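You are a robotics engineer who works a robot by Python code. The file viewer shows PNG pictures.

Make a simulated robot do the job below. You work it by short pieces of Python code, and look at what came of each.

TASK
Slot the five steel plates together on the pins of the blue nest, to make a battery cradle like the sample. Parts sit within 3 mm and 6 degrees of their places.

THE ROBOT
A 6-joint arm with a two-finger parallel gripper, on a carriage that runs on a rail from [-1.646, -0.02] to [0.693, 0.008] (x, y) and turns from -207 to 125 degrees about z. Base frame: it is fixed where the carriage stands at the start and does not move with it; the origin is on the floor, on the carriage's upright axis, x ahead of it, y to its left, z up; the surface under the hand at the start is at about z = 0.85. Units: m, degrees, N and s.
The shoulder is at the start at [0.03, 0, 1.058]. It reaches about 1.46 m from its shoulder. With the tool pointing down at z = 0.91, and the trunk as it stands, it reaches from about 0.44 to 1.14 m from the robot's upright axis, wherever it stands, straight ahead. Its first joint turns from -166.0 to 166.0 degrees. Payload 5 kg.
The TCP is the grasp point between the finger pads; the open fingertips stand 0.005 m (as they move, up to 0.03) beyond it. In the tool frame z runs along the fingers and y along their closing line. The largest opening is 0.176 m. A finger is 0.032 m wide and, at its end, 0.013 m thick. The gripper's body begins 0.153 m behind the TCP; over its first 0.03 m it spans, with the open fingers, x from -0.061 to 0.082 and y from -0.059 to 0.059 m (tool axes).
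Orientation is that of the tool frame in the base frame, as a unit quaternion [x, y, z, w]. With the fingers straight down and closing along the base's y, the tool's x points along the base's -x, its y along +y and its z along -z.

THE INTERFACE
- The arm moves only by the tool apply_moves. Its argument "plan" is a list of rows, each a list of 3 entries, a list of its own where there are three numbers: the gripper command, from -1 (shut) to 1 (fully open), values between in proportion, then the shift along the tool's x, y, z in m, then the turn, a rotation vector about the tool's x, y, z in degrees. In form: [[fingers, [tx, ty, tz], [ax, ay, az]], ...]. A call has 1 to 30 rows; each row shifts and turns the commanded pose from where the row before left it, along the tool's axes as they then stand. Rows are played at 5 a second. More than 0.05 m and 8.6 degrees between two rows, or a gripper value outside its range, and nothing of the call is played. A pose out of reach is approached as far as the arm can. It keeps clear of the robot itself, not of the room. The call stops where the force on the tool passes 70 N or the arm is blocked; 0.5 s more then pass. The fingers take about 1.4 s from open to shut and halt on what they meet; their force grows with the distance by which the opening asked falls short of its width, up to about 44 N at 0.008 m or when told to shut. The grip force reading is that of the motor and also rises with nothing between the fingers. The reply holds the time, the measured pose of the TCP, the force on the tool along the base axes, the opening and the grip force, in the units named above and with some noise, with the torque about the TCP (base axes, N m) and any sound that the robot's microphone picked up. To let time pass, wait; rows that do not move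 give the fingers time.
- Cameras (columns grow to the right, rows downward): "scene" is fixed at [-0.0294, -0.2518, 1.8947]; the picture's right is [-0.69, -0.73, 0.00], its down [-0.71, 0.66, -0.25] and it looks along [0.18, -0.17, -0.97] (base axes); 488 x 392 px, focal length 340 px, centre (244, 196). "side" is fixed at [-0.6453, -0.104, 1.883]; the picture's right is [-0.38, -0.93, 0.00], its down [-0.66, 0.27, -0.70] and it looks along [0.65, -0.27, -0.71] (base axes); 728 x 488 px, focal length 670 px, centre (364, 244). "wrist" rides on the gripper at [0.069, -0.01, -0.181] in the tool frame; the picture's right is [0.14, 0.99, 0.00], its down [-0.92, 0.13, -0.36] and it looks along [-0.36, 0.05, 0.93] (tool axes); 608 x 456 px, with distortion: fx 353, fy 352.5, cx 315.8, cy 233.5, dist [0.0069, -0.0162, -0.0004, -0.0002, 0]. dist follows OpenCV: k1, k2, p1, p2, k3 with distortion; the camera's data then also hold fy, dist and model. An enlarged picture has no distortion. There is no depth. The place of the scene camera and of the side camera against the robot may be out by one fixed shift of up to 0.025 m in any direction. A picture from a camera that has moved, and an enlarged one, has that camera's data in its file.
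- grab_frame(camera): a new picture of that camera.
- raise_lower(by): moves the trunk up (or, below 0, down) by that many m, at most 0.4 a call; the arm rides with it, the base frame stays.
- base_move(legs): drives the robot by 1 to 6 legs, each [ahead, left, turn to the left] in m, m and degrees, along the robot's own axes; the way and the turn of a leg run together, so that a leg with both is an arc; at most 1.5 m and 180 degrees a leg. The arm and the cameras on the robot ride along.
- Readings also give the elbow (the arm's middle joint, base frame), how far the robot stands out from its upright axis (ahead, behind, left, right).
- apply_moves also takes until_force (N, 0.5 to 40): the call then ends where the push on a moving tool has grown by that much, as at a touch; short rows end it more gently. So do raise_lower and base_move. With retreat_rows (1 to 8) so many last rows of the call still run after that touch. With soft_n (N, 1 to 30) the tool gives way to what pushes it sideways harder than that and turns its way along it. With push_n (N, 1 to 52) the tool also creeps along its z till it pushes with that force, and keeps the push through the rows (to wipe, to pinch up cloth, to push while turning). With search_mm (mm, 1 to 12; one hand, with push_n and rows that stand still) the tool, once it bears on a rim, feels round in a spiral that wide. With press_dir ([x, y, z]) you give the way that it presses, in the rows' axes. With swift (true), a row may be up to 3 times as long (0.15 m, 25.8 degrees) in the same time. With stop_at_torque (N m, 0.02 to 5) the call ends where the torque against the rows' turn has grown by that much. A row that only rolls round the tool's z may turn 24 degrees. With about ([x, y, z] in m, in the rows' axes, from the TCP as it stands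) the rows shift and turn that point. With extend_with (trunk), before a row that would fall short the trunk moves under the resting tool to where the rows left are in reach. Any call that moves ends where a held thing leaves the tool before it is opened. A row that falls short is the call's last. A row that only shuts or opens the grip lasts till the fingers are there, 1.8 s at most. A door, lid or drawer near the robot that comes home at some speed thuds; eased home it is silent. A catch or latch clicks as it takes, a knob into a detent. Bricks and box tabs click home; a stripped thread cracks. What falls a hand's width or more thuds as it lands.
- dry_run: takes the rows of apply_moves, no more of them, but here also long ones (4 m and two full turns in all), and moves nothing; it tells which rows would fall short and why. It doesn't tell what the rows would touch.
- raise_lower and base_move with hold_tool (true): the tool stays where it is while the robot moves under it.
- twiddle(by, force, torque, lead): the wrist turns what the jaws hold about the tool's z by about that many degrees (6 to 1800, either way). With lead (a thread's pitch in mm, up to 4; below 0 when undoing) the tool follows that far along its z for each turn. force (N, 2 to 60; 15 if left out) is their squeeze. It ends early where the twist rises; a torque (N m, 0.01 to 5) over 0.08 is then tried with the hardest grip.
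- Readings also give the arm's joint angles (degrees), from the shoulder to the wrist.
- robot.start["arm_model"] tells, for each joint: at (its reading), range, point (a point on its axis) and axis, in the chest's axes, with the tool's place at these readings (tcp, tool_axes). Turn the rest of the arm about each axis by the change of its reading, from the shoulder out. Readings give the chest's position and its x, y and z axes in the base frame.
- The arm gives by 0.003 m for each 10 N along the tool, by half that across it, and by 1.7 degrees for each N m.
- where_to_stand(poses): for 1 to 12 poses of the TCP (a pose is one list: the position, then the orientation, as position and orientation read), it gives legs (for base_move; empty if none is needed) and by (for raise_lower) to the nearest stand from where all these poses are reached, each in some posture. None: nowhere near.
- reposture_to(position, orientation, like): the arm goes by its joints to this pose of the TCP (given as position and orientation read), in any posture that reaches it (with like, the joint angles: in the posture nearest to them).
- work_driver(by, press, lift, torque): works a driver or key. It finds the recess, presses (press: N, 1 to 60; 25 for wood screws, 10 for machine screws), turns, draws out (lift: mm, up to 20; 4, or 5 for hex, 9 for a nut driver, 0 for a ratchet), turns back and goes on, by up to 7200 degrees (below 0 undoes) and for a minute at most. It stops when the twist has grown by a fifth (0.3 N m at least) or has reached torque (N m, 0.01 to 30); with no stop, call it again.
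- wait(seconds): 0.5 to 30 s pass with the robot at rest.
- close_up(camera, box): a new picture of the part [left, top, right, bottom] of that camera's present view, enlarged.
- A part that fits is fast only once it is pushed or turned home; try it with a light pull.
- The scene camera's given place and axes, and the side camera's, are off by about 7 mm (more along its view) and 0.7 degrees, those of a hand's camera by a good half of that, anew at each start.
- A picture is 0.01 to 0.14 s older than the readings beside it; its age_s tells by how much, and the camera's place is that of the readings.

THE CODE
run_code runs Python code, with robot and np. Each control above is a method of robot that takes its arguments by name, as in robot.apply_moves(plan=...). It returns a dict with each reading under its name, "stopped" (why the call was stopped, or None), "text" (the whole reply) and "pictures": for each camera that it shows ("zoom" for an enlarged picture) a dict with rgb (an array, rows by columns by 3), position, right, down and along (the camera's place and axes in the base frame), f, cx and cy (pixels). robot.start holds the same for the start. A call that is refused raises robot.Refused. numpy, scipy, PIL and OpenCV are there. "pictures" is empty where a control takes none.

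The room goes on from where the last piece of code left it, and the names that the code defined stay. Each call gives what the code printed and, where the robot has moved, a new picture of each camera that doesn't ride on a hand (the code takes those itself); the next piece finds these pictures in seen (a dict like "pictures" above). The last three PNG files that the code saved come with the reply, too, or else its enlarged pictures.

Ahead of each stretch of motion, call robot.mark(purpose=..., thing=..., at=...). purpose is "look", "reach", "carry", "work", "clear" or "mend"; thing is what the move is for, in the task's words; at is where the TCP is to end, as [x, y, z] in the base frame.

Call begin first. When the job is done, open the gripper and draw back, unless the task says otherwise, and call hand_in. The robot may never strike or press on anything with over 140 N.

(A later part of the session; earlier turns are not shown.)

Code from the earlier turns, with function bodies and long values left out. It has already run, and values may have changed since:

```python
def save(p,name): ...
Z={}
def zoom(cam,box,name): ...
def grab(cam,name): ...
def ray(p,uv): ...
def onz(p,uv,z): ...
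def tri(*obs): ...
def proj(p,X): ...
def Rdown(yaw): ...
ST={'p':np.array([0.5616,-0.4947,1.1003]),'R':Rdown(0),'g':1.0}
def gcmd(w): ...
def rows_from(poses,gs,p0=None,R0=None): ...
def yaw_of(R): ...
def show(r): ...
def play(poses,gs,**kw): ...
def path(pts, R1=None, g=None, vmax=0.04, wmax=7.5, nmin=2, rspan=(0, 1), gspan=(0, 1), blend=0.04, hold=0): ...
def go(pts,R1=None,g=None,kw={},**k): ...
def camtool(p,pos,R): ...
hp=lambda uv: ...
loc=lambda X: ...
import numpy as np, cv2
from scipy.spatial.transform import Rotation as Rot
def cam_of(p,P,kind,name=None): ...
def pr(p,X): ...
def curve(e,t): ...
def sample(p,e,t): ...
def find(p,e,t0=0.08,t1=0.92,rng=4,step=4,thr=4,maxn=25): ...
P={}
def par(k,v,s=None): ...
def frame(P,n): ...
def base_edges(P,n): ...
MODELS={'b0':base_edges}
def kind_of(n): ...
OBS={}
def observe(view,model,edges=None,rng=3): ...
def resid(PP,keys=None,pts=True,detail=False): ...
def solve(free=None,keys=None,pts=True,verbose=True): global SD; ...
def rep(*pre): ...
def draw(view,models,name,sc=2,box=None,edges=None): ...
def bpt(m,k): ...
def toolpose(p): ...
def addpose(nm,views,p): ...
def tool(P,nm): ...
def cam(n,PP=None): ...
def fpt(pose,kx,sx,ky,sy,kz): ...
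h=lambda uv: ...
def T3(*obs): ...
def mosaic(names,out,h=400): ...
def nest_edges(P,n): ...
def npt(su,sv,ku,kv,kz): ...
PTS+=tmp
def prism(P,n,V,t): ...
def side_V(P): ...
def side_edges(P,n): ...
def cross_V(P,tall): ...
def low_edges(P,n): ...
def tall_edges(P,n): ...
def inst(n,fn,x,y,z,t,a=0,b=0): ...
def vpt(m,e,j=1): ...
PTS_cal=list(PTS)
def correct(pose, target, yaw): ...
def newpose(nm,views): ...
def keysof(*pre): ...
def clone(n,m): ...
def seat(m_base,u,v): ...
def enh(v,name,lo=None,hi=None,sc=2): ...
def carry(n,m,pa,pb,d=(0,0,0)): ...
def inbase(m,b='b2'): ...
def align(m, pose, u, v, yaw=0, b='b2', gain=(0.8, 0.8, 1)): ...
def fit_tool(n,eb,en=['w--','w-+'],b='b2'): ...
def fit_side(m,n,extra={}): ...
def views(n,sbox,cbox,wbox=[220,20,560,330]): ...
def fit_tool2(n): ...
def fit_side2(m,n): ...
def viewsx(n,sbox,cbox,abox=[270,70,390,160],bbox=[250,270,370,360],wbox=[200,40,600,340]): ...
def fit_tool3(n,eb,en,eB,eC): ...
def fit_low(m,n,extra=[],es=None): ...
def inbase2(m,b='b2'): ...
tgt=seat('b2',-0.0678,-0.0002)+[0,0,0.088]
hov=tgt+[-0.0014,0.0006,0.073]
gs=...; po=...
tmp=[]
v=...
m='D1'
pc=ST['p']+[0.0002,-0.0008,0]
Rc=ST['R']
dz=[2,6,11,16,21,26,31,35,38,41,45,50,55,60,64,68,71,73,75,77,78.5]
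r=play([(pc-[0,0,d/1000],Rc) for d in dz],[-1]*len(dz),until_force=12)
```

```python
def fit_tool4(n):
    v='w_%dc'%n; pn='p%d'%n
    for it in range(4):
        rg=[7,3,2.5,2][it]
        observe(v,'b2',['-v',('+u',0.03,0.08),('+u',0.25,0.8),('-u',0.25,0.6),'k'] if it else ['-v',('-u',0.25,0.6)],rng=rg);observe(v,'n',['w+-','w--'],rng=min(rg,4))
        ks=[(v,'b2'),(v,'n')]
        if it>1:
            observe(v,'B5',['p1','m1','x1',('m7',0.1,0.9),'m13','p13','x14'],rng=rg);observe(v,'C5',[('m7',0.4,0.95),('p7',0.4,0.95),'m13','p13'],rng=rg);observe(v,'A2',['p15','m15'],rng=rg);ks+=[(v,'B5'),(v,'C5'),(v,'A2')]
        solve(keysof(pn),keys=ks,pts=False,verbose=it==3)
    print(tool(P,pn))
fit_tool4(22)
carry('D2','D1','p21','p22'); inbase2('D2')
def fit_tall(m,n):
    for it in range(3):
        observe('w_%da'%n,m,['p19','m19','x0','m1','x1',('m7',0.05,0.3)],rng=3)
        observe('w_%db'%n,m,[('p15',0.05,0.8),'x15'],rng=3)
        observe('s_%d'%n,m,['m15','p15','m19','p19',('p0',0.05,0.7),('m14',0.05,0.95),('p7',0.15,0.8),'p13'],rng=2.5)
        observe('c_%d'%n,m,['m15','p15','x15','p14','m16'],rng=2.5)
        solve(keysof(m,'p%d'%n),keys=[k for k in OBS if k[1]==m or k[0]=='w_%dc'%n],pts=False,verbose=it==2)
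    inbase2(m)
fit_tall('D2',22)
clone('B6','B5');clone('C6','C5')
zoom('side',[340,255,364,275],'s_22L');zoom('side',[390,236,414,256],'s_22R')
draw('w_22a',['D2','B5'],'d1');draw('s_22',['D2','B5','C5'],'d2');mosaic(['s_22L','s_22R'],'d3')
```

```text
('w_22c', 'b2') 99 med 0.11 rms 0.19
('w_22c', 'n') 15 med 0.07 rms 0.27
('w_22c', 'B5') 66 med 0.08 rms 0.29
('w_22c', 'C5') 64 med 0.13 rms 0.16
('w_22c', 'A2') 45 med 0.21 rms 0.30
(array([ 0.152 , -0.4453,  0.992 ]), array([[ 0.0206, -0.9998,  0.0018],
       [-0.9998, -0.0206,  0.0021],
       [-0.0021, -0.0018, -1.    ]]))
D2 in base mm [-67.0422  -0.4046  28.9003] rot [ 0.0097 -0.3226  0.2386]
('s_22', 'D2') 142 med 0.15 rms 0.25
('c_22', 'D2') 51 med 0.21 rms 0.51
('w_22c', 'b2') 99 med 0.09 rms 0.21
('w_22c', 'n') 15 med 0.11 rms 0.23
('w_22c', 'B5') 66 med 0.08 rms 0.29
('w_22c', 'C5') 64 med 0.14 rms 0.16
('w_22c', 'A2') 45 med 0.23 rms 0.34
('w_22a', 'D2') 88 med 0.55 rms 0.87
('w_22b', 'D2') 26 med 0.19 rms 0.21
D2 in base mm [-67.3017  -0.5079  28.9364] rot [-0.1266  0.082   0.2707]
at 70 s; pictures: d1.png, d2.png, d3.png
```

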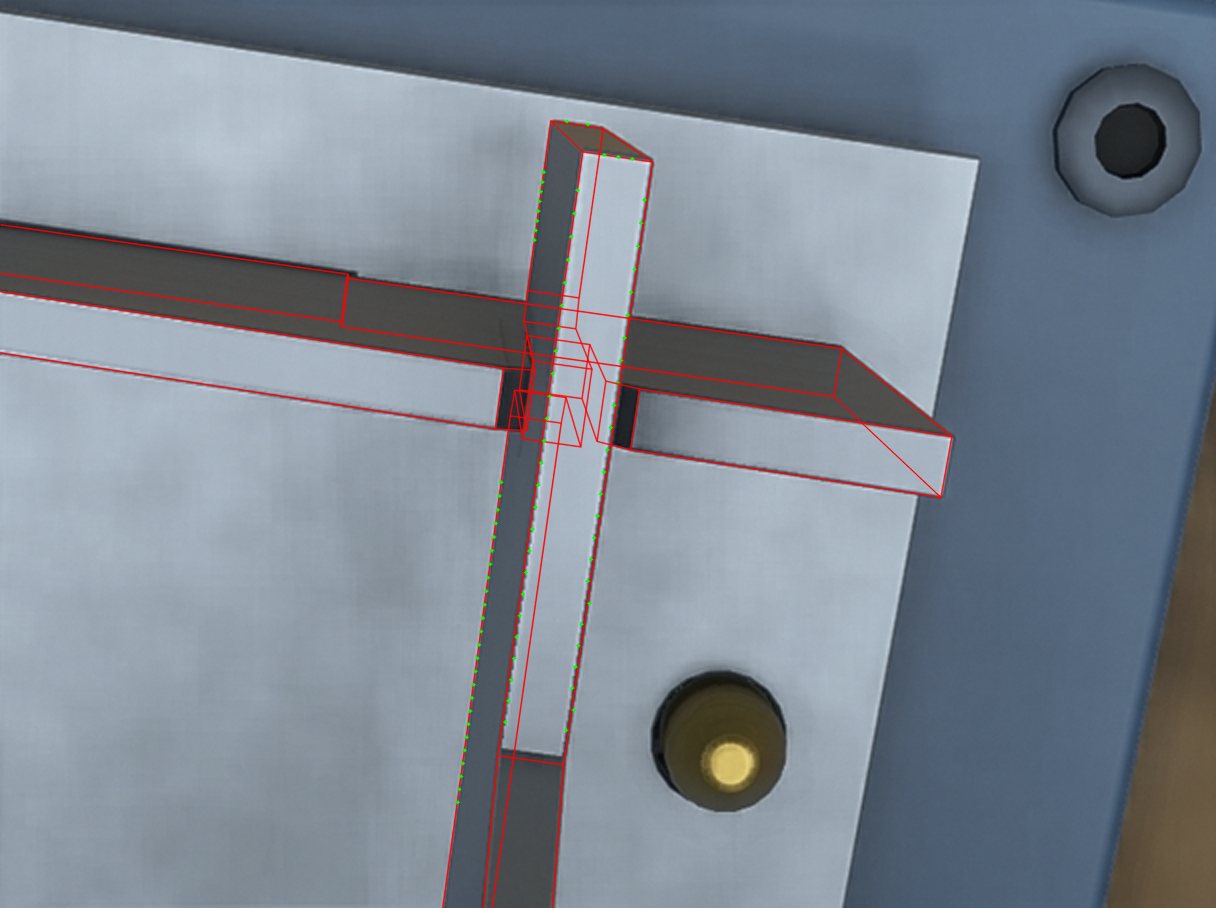

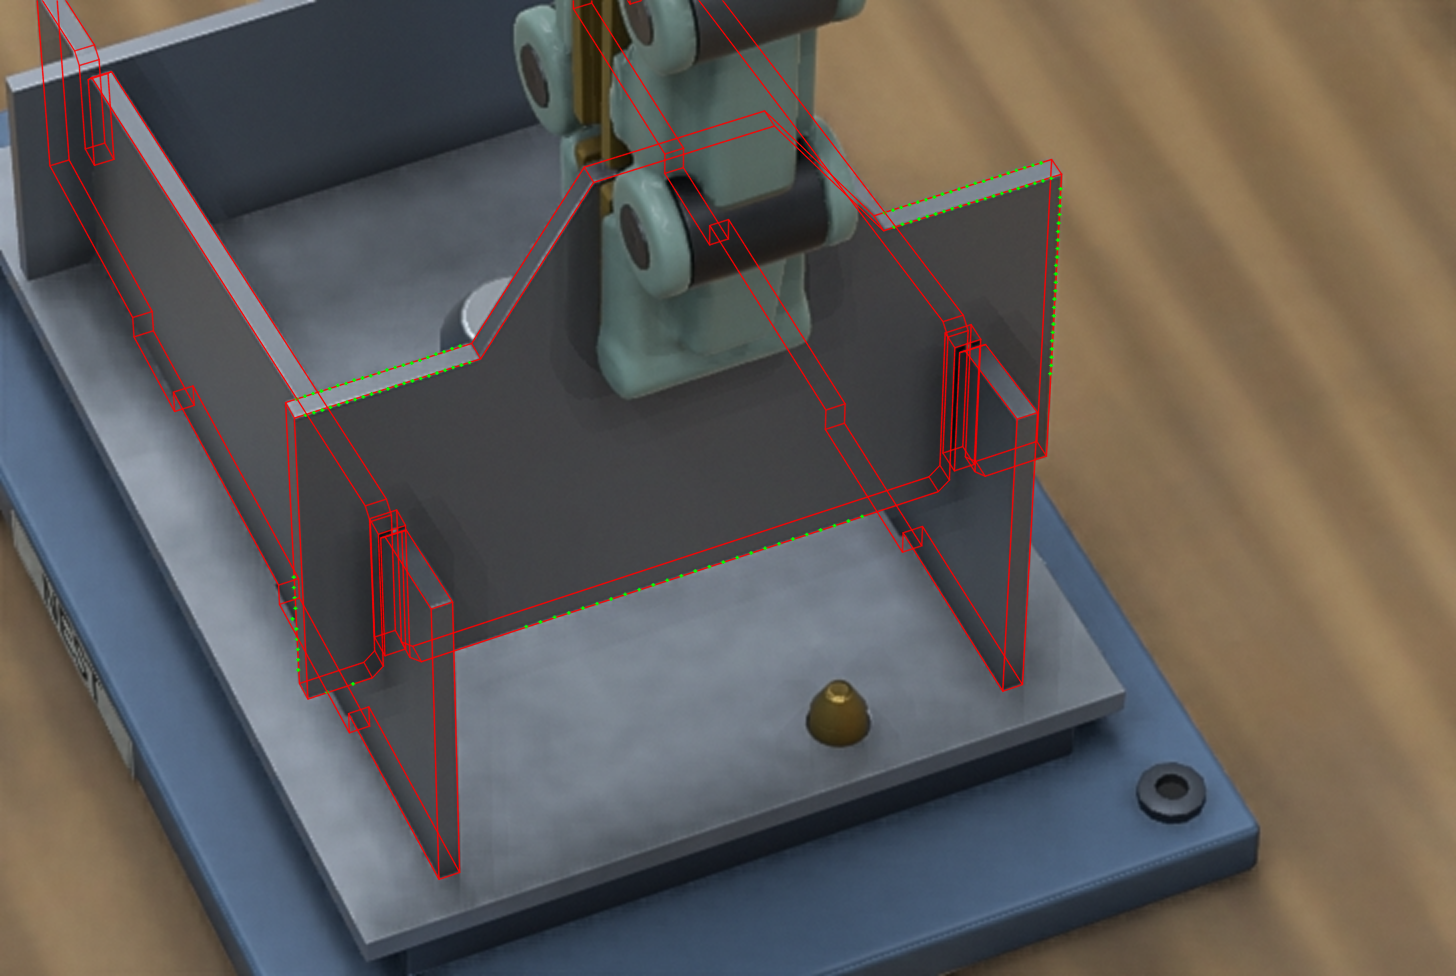

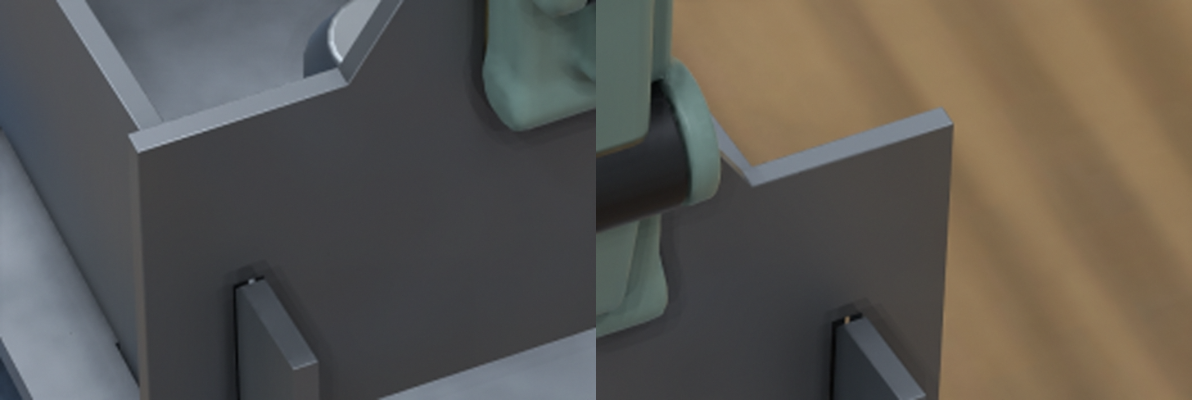

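```python
ST['p']=np.array([pc[0],pc[1],0.9915]);ST['R']=Rc
pc2=ST['p']+[-0.0007,0.0001,0]; Rc2=Rot.from_euler('z',-0.1,degrees=True)*Rc
robot.mark(purpose='work',thing='tall cross plate',at=[0.1514,-0.4448,0.963])
dz=[0,0.7,2,4,7,11,15,19,23,26,28,30,32,34,35.5]
r=play([(pc2-[0,0,d/1000],Rc2) for d in dz],[-1]*len(dz),until_force=16)
viewsx(23,[330,225,425,310],[215,150,285,215],[270,95,390,185],[250,255,370,345],[0,20,430,342])
fit_tool4(23); carry('D3','D2','p22','p23'); inbase2('D3'); fit_tall('D3',23)
save(Z['w_23c'],'d1.png');draw('s_23',[],'d2');save(Z['c_23'],'d3.png')
```

```text
t 73.8 pos [0.1507, -0.4446, 0.9619] yaw 90.97 z [ 0.0029 -0.0028 -1.    ] F [0.3, -0.1, -3.2] T [-0.03, -0.02, -0.04] open 0.0041 grip 40.3 stopped stopped in row 15: the force on the tool changed by as much as was asked; the commanded pose now lies on the row's line, as far along as the tool got
('w_23c', 'b2') 99 med 0.12 rms 0.22
('w_23c', 'n') 16 med 0.07 rms 0.26
('w_23c', 'B5') 67 med 0.13 rms 0.28
('w_23c', 'C5') 66 med 0.09 rms 0.13
('w_23c', 'A2') 47 med 0.22 rms 0.38
(array([ 0.1514, -0.4449,  0.9632]), array([[ 0.0206, -0.9998,  0.0025],
       [-0.9998, -0.0206,  0.0016],
       [-0.0015, -0.0026, -1.    ]]))
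D3 in base mm [-67.8753  -0.2054   0.1608] rot [-0.1577 -0.0132  0.2757]
('w_23c', 'b2') 99 med 0.13 rms 0.23
('w_23c', 'n') 16 med 0.06 rms 0.26
('w_23c', 'B5') 67 med 0.20 rms 0.29
('w_23c', 'C5') 66 med 0.09 rms 0.12
('w_23c', 'A2') 47 med 0.25 rms 0.40
('w_23a', 'D3') 88 med 0.34 rms 1.00
('w_23b', 'D3') 26 med 0.08 rms 0.32
('s_23', 'D3') 142 med 0.17 rms 0.37
('c_23', 'D3') 48 med 0.13 rms 0.44
D3 in base mm [-67.6761   0.1166   0.3603] rot [ 0.0639 -0.0823  0.3415]
at 74 s; pictures: scene, side, d1.png, d2.png, d3.png
```

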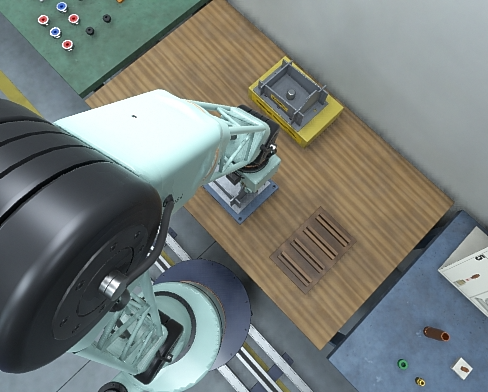

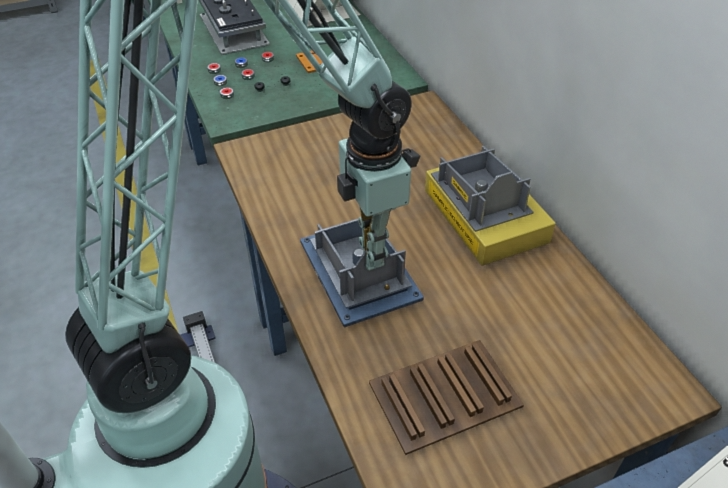

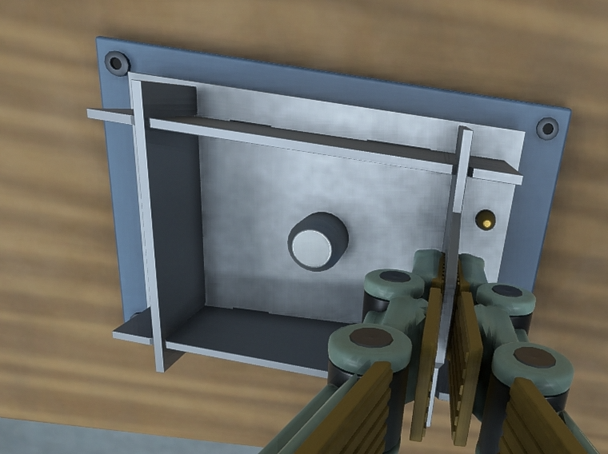

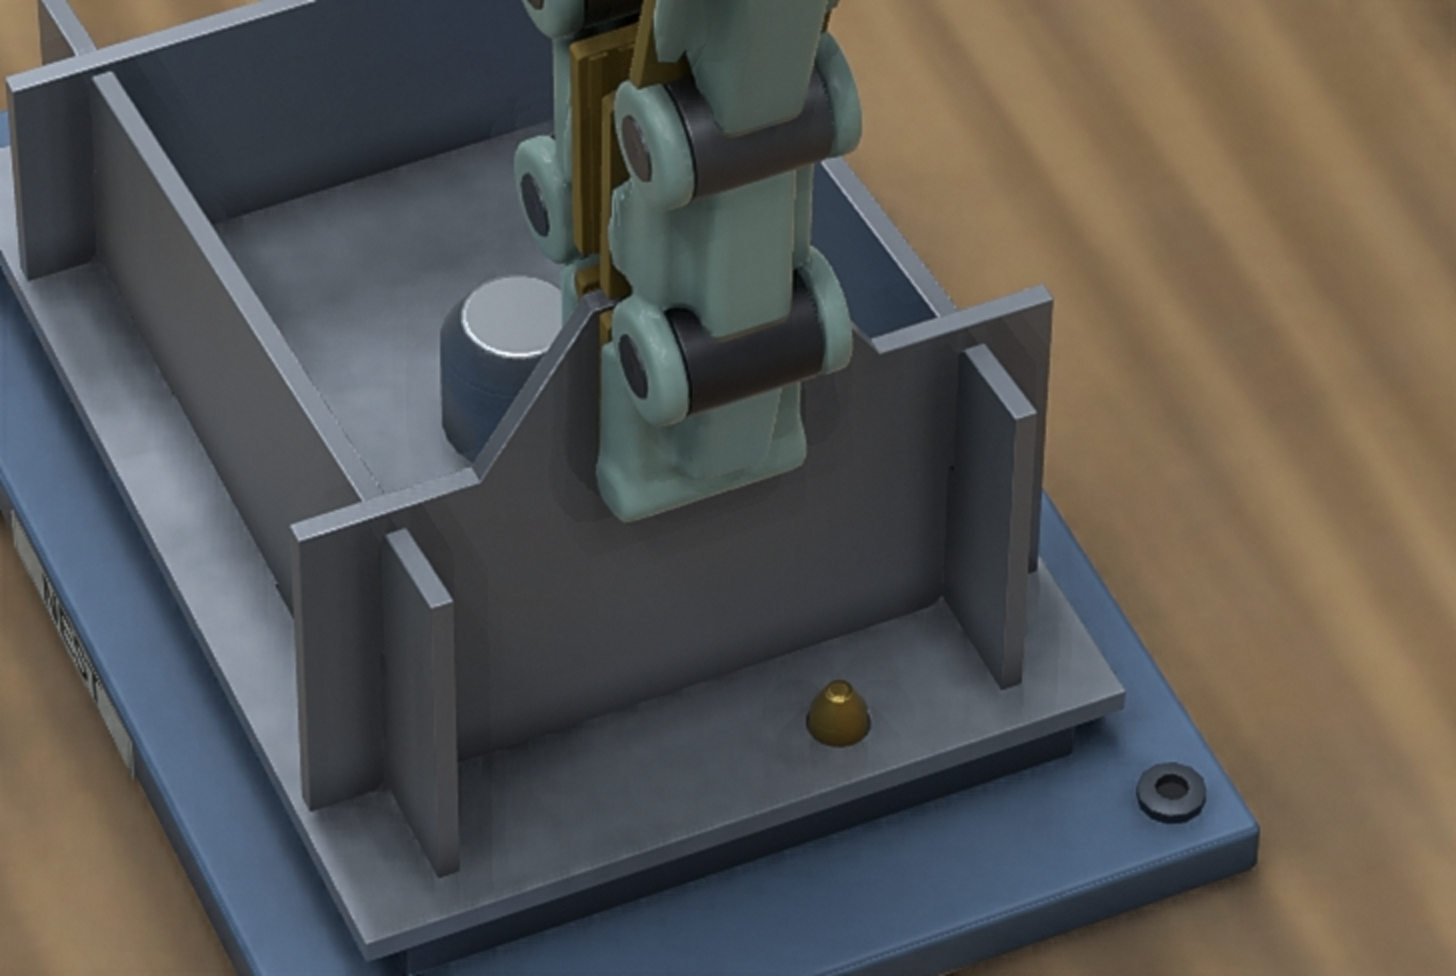

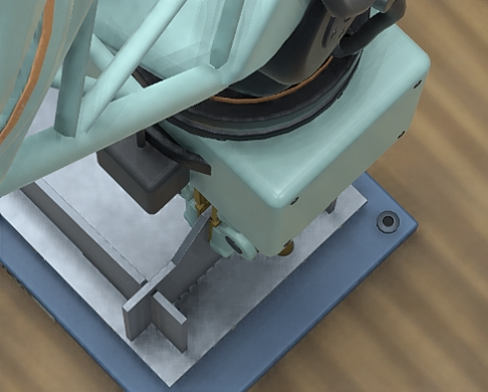

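```python
ST['p']=np.array([pc2[0],pc2[1],0.962]);ST['R']=Rc2
robot.mark(purpose='clear',thing='tall cross plate',at=[0.19,-0.46,1.13])
po,gs=path([[pc2[0],pc2[1],1.07],[0.19,-0.46,1.13]],None,None,vmax=0.035,hold=1)
n=len(po); gs=list(np.interp(np.arange(n),[0,2,n-2],[gcmd(0.03),gcmd(0.04),1.0]))
r=play([(ST['p'].copy(),ST['R'])]+po,[gcmd(0.03)]+gs)
grab('wrist','w24');zoom('wrist',[150,60,480,310],'w_24c');newpose('p24',['w24','w_24c'])
zoom('side',[295,205,430,325],'s_24');zoom('scene',[180,130,285,225],'c_24');zoom('side',[415,135,565,270],'s_24s')
save(Z['w_24c'],'d1.png');save(Z['s_24'],'d2.png');save(Z['s_24s'],'d3.png')
```

```text
t 76.5 pos [0.1915, -0.4594, 1.1294] yaw 90.81 z [-0.0028  0.0028 -1.    ] F [-0.1, 0.3, 0.3] T [0.02, -0.03, 0.0] open 0.1757 grip 0.0 stopped None
at 77 s; pictures: scene, side, d1.png, d2.png, d3.png
```

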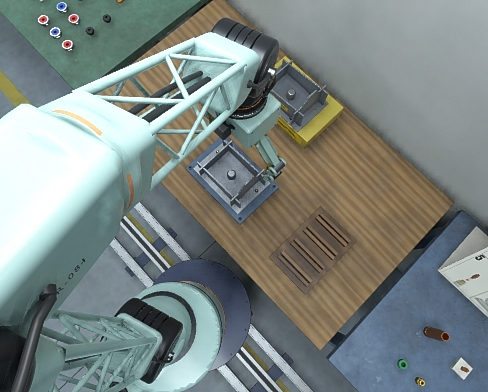

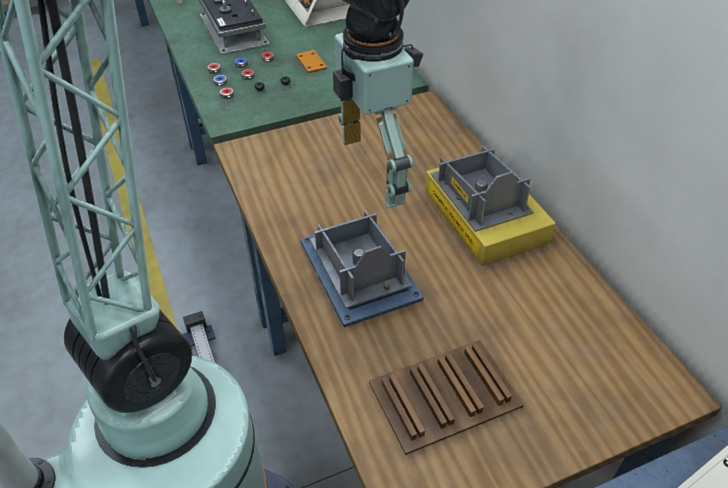

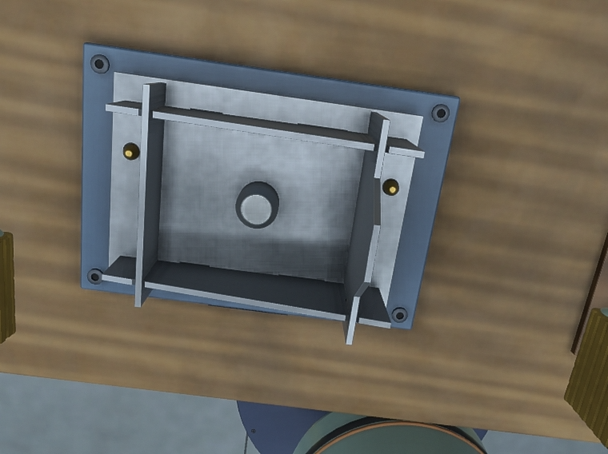

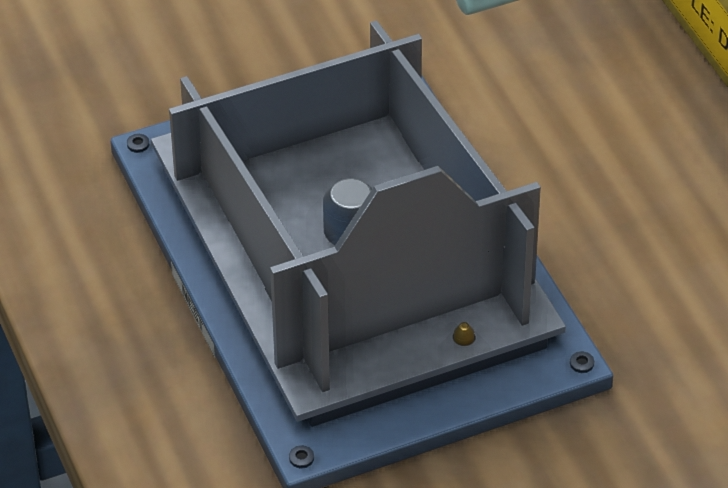

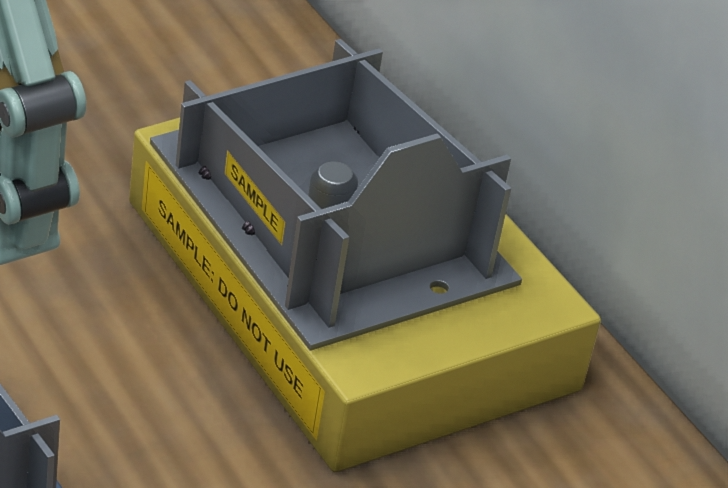

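```python
clone('b3','b2');clone('B7','B5');clone('C7','C5');clone('A3','A2');clone('D4','D3')
for it in range(3):
    observe('s_24','b3',['+v','-u',('-v',0.02,0.08),'k'],rng=2);observe('c_24','b3',['+v',('-u',0.3,0.95),('+u',0.3,0.8),'k'],rng=2)
    for v in('s_24','c_24'):
        observe(v,'C7',['p1','m1','x1',('p7',0.1,0.95),('m7',0.1,0.95),'p13','m13','x14','m0'],rng=2)
        observe(v,'B7',[('p7',0.2,0.95),('m7',0.2,0.95),'p13','m13','x14']+(['p1','m1','x1','m0'] if v[0]=='s' else []),rng=2)
        observe(v,'A3',['p15','m15','x15','x0','m14'],rng=2)
        observe(v,'D4',['p15','m15','p17','m17','x15','m14','m16']+(['p19','m19','x0',('p7',0.2,0.9)] if v[0]=='s' else []),rng=2)
    solve(keysof('b3','B7','C7','A3','D4'),keys=[k for k in OBS if k[0] in('s_24','c_24')],pts=False,verbose=it==2)
inbase('b3','n');inbase('B7','b3');inbase('C7','b3');inbase2('A3','b3');inbase2('D4','b3')
# the same assembly laid over the sample
inst('sb',base_edges,0.274,-0.7475,0.917,0.9)
def samp(P,n):
    E={'b'+k:e for k,e in base_edges(P,'sb').items()}; o,M=frame(P,'sb')
    for nm,fn,u,v,t in(('B',side_edges,0,-0.052,0),('C',side_edges,0,0.052,0),('A',low_edges,0.068,0,90),('D',tall_edges,-0.068,0,90)):
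        Q=dict(P);X=o+M@np.array([u,v,0]);Q.update(q_x=X[0],q_y=X[1],q_z=X[2],q_t=P['sb_t']+np.radians(t))
        E.update({nm+k:e for k,e in fn(Q,'q').items()})
    return E
MODELS['samp']=samp
PTS[:]=[(v,vpt('samp',e),np.array(uv,float),1.5) for v,L in[('s_samp',{'Ap15':(119,125),'Ap0':(403,48),'Dp15':(286,287),'Dp0':(585,201),'Cp1':(349,312),'Bm1':(586,239)}),('c_samp',{'Ap15':(81,180),'Ap0':(240,44),'Dp15':(248,312),'Dp0':(410,170)})] for e,uv in L.items()]
solve(['sb_x','sb_y','sb_z','sb_t'],keys=[]);PTS[:]=PTS_cal
draw('s_samp',['samp'],'d1');draw('s_24',['b3','B7','C7','A3','D4'],'d2')
```

```text
('s_24', 'b3') 80 med 0.13 rms 0.46
('c_24', 'b3') 91 med 0.08 rms 0.12
('s_24', 'C7') 95 med 0.20 rms 0.25
('s_24', 'B7') 96 med 0.21 rms 0.30
('s_24', 'A3') 68 med 0.23 rms 0.28
('s_24', 'D4') 144 med 0.17 rms 0.29
('c_24', 'C7') 80 med 0.13 rms 0.31
('c_24', 'B7') 59 med 0.17 rms 0.49
('c_24', 'A3') 57 med 0.05 rms 0.24
('c_24', 'D4') 52 med 0.12 rms 0.32
b3 in base mm [ 0.1347 -0.0931  5.509 ] rot [ 0.046  -0.0687  0.013 ]
B7 in base mm [  0.5453 -52.1405  -0.238 ] rot [-0.0356  0.104   0.2674]
C7 in base mm [ 0.0516 51.9419  0.1416] rot [-0.0059  0.0904  0.2373]
A3 in base mm [68.8279  0.0457 -0.039 ] rot [ 0.0288 -0.9129  0.323 ]
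D4 in base mm [-67.8455  -0.3675   0.3261] rot [-0.164   0.0576  0.1804]
('s_samp', 'pts') 12 med 0.76 rms 1.45
('c_samp', 'pts') 8 med 0.62 rms 1.08
at 77 s; pictures: d1.png, d2.png
```

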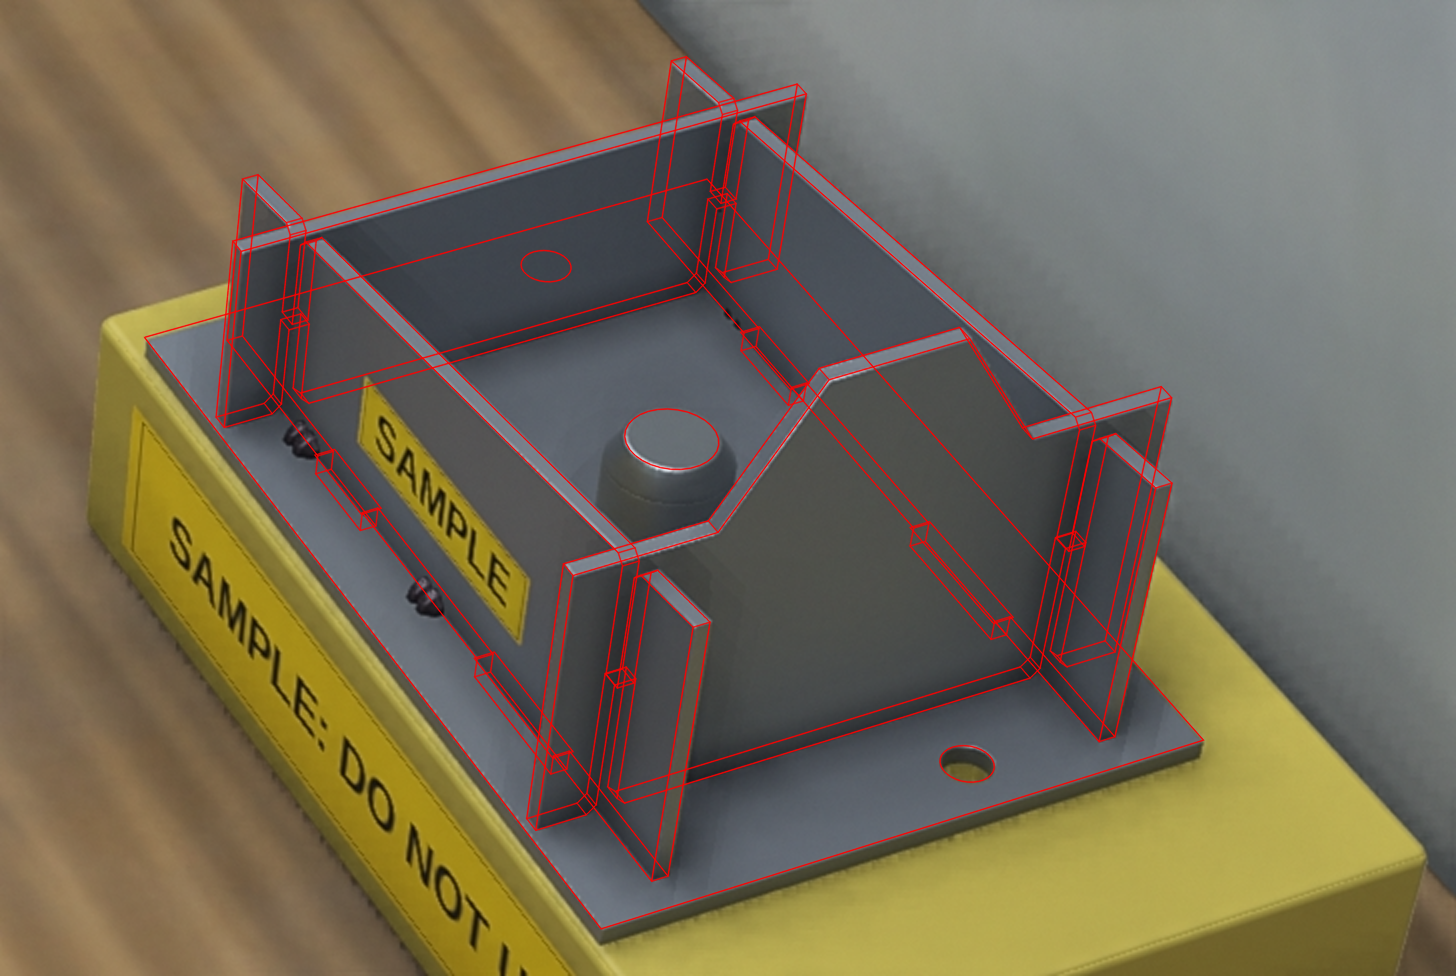

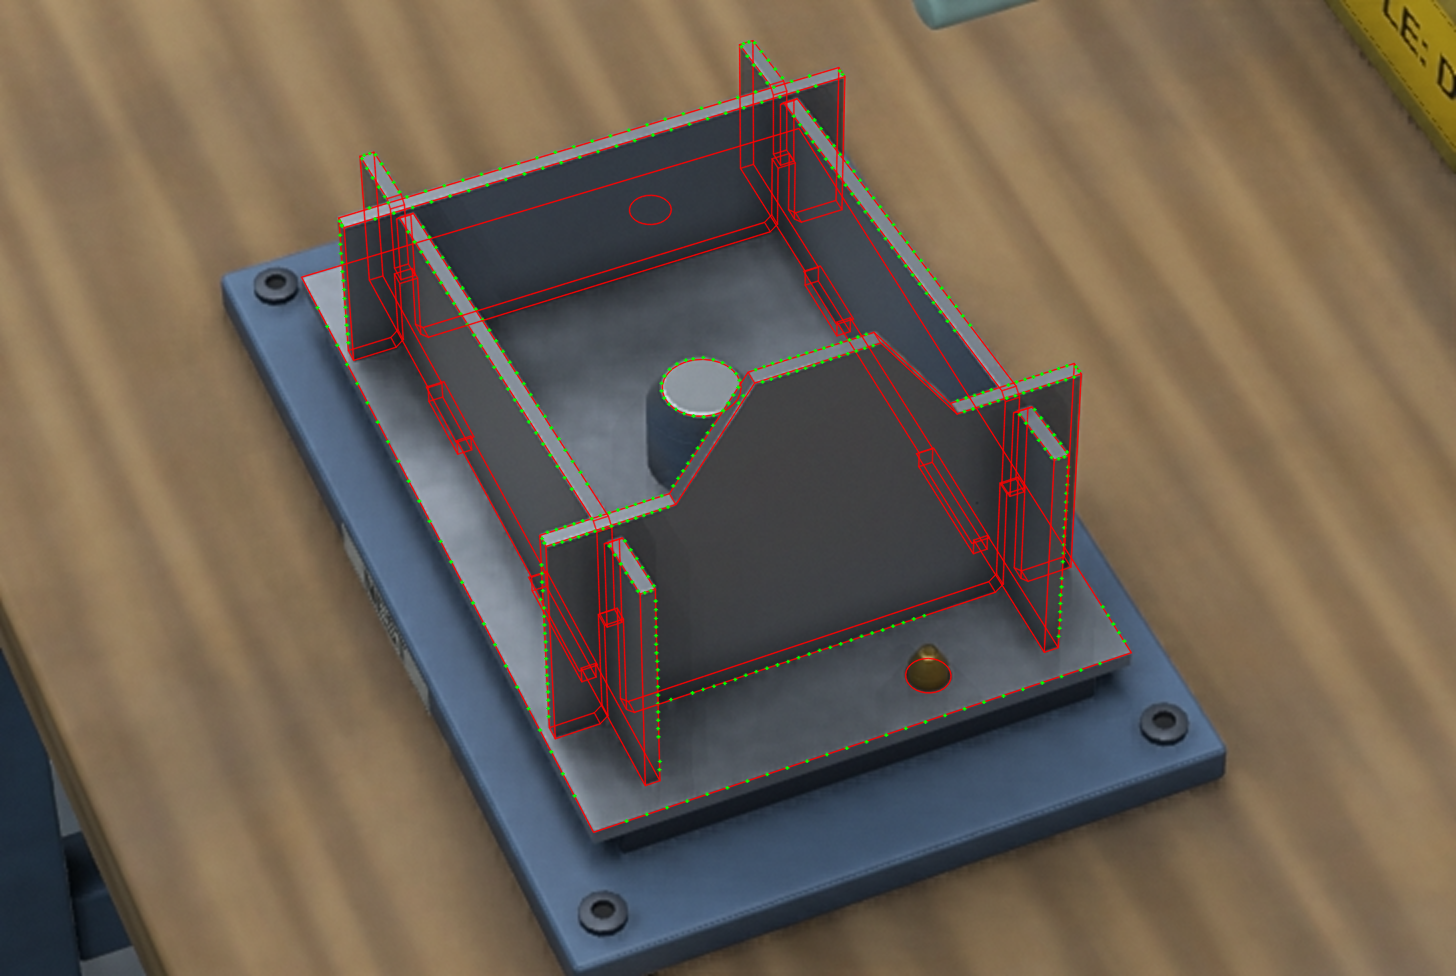

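Request:
hand_in()

```text
Handed in.
```

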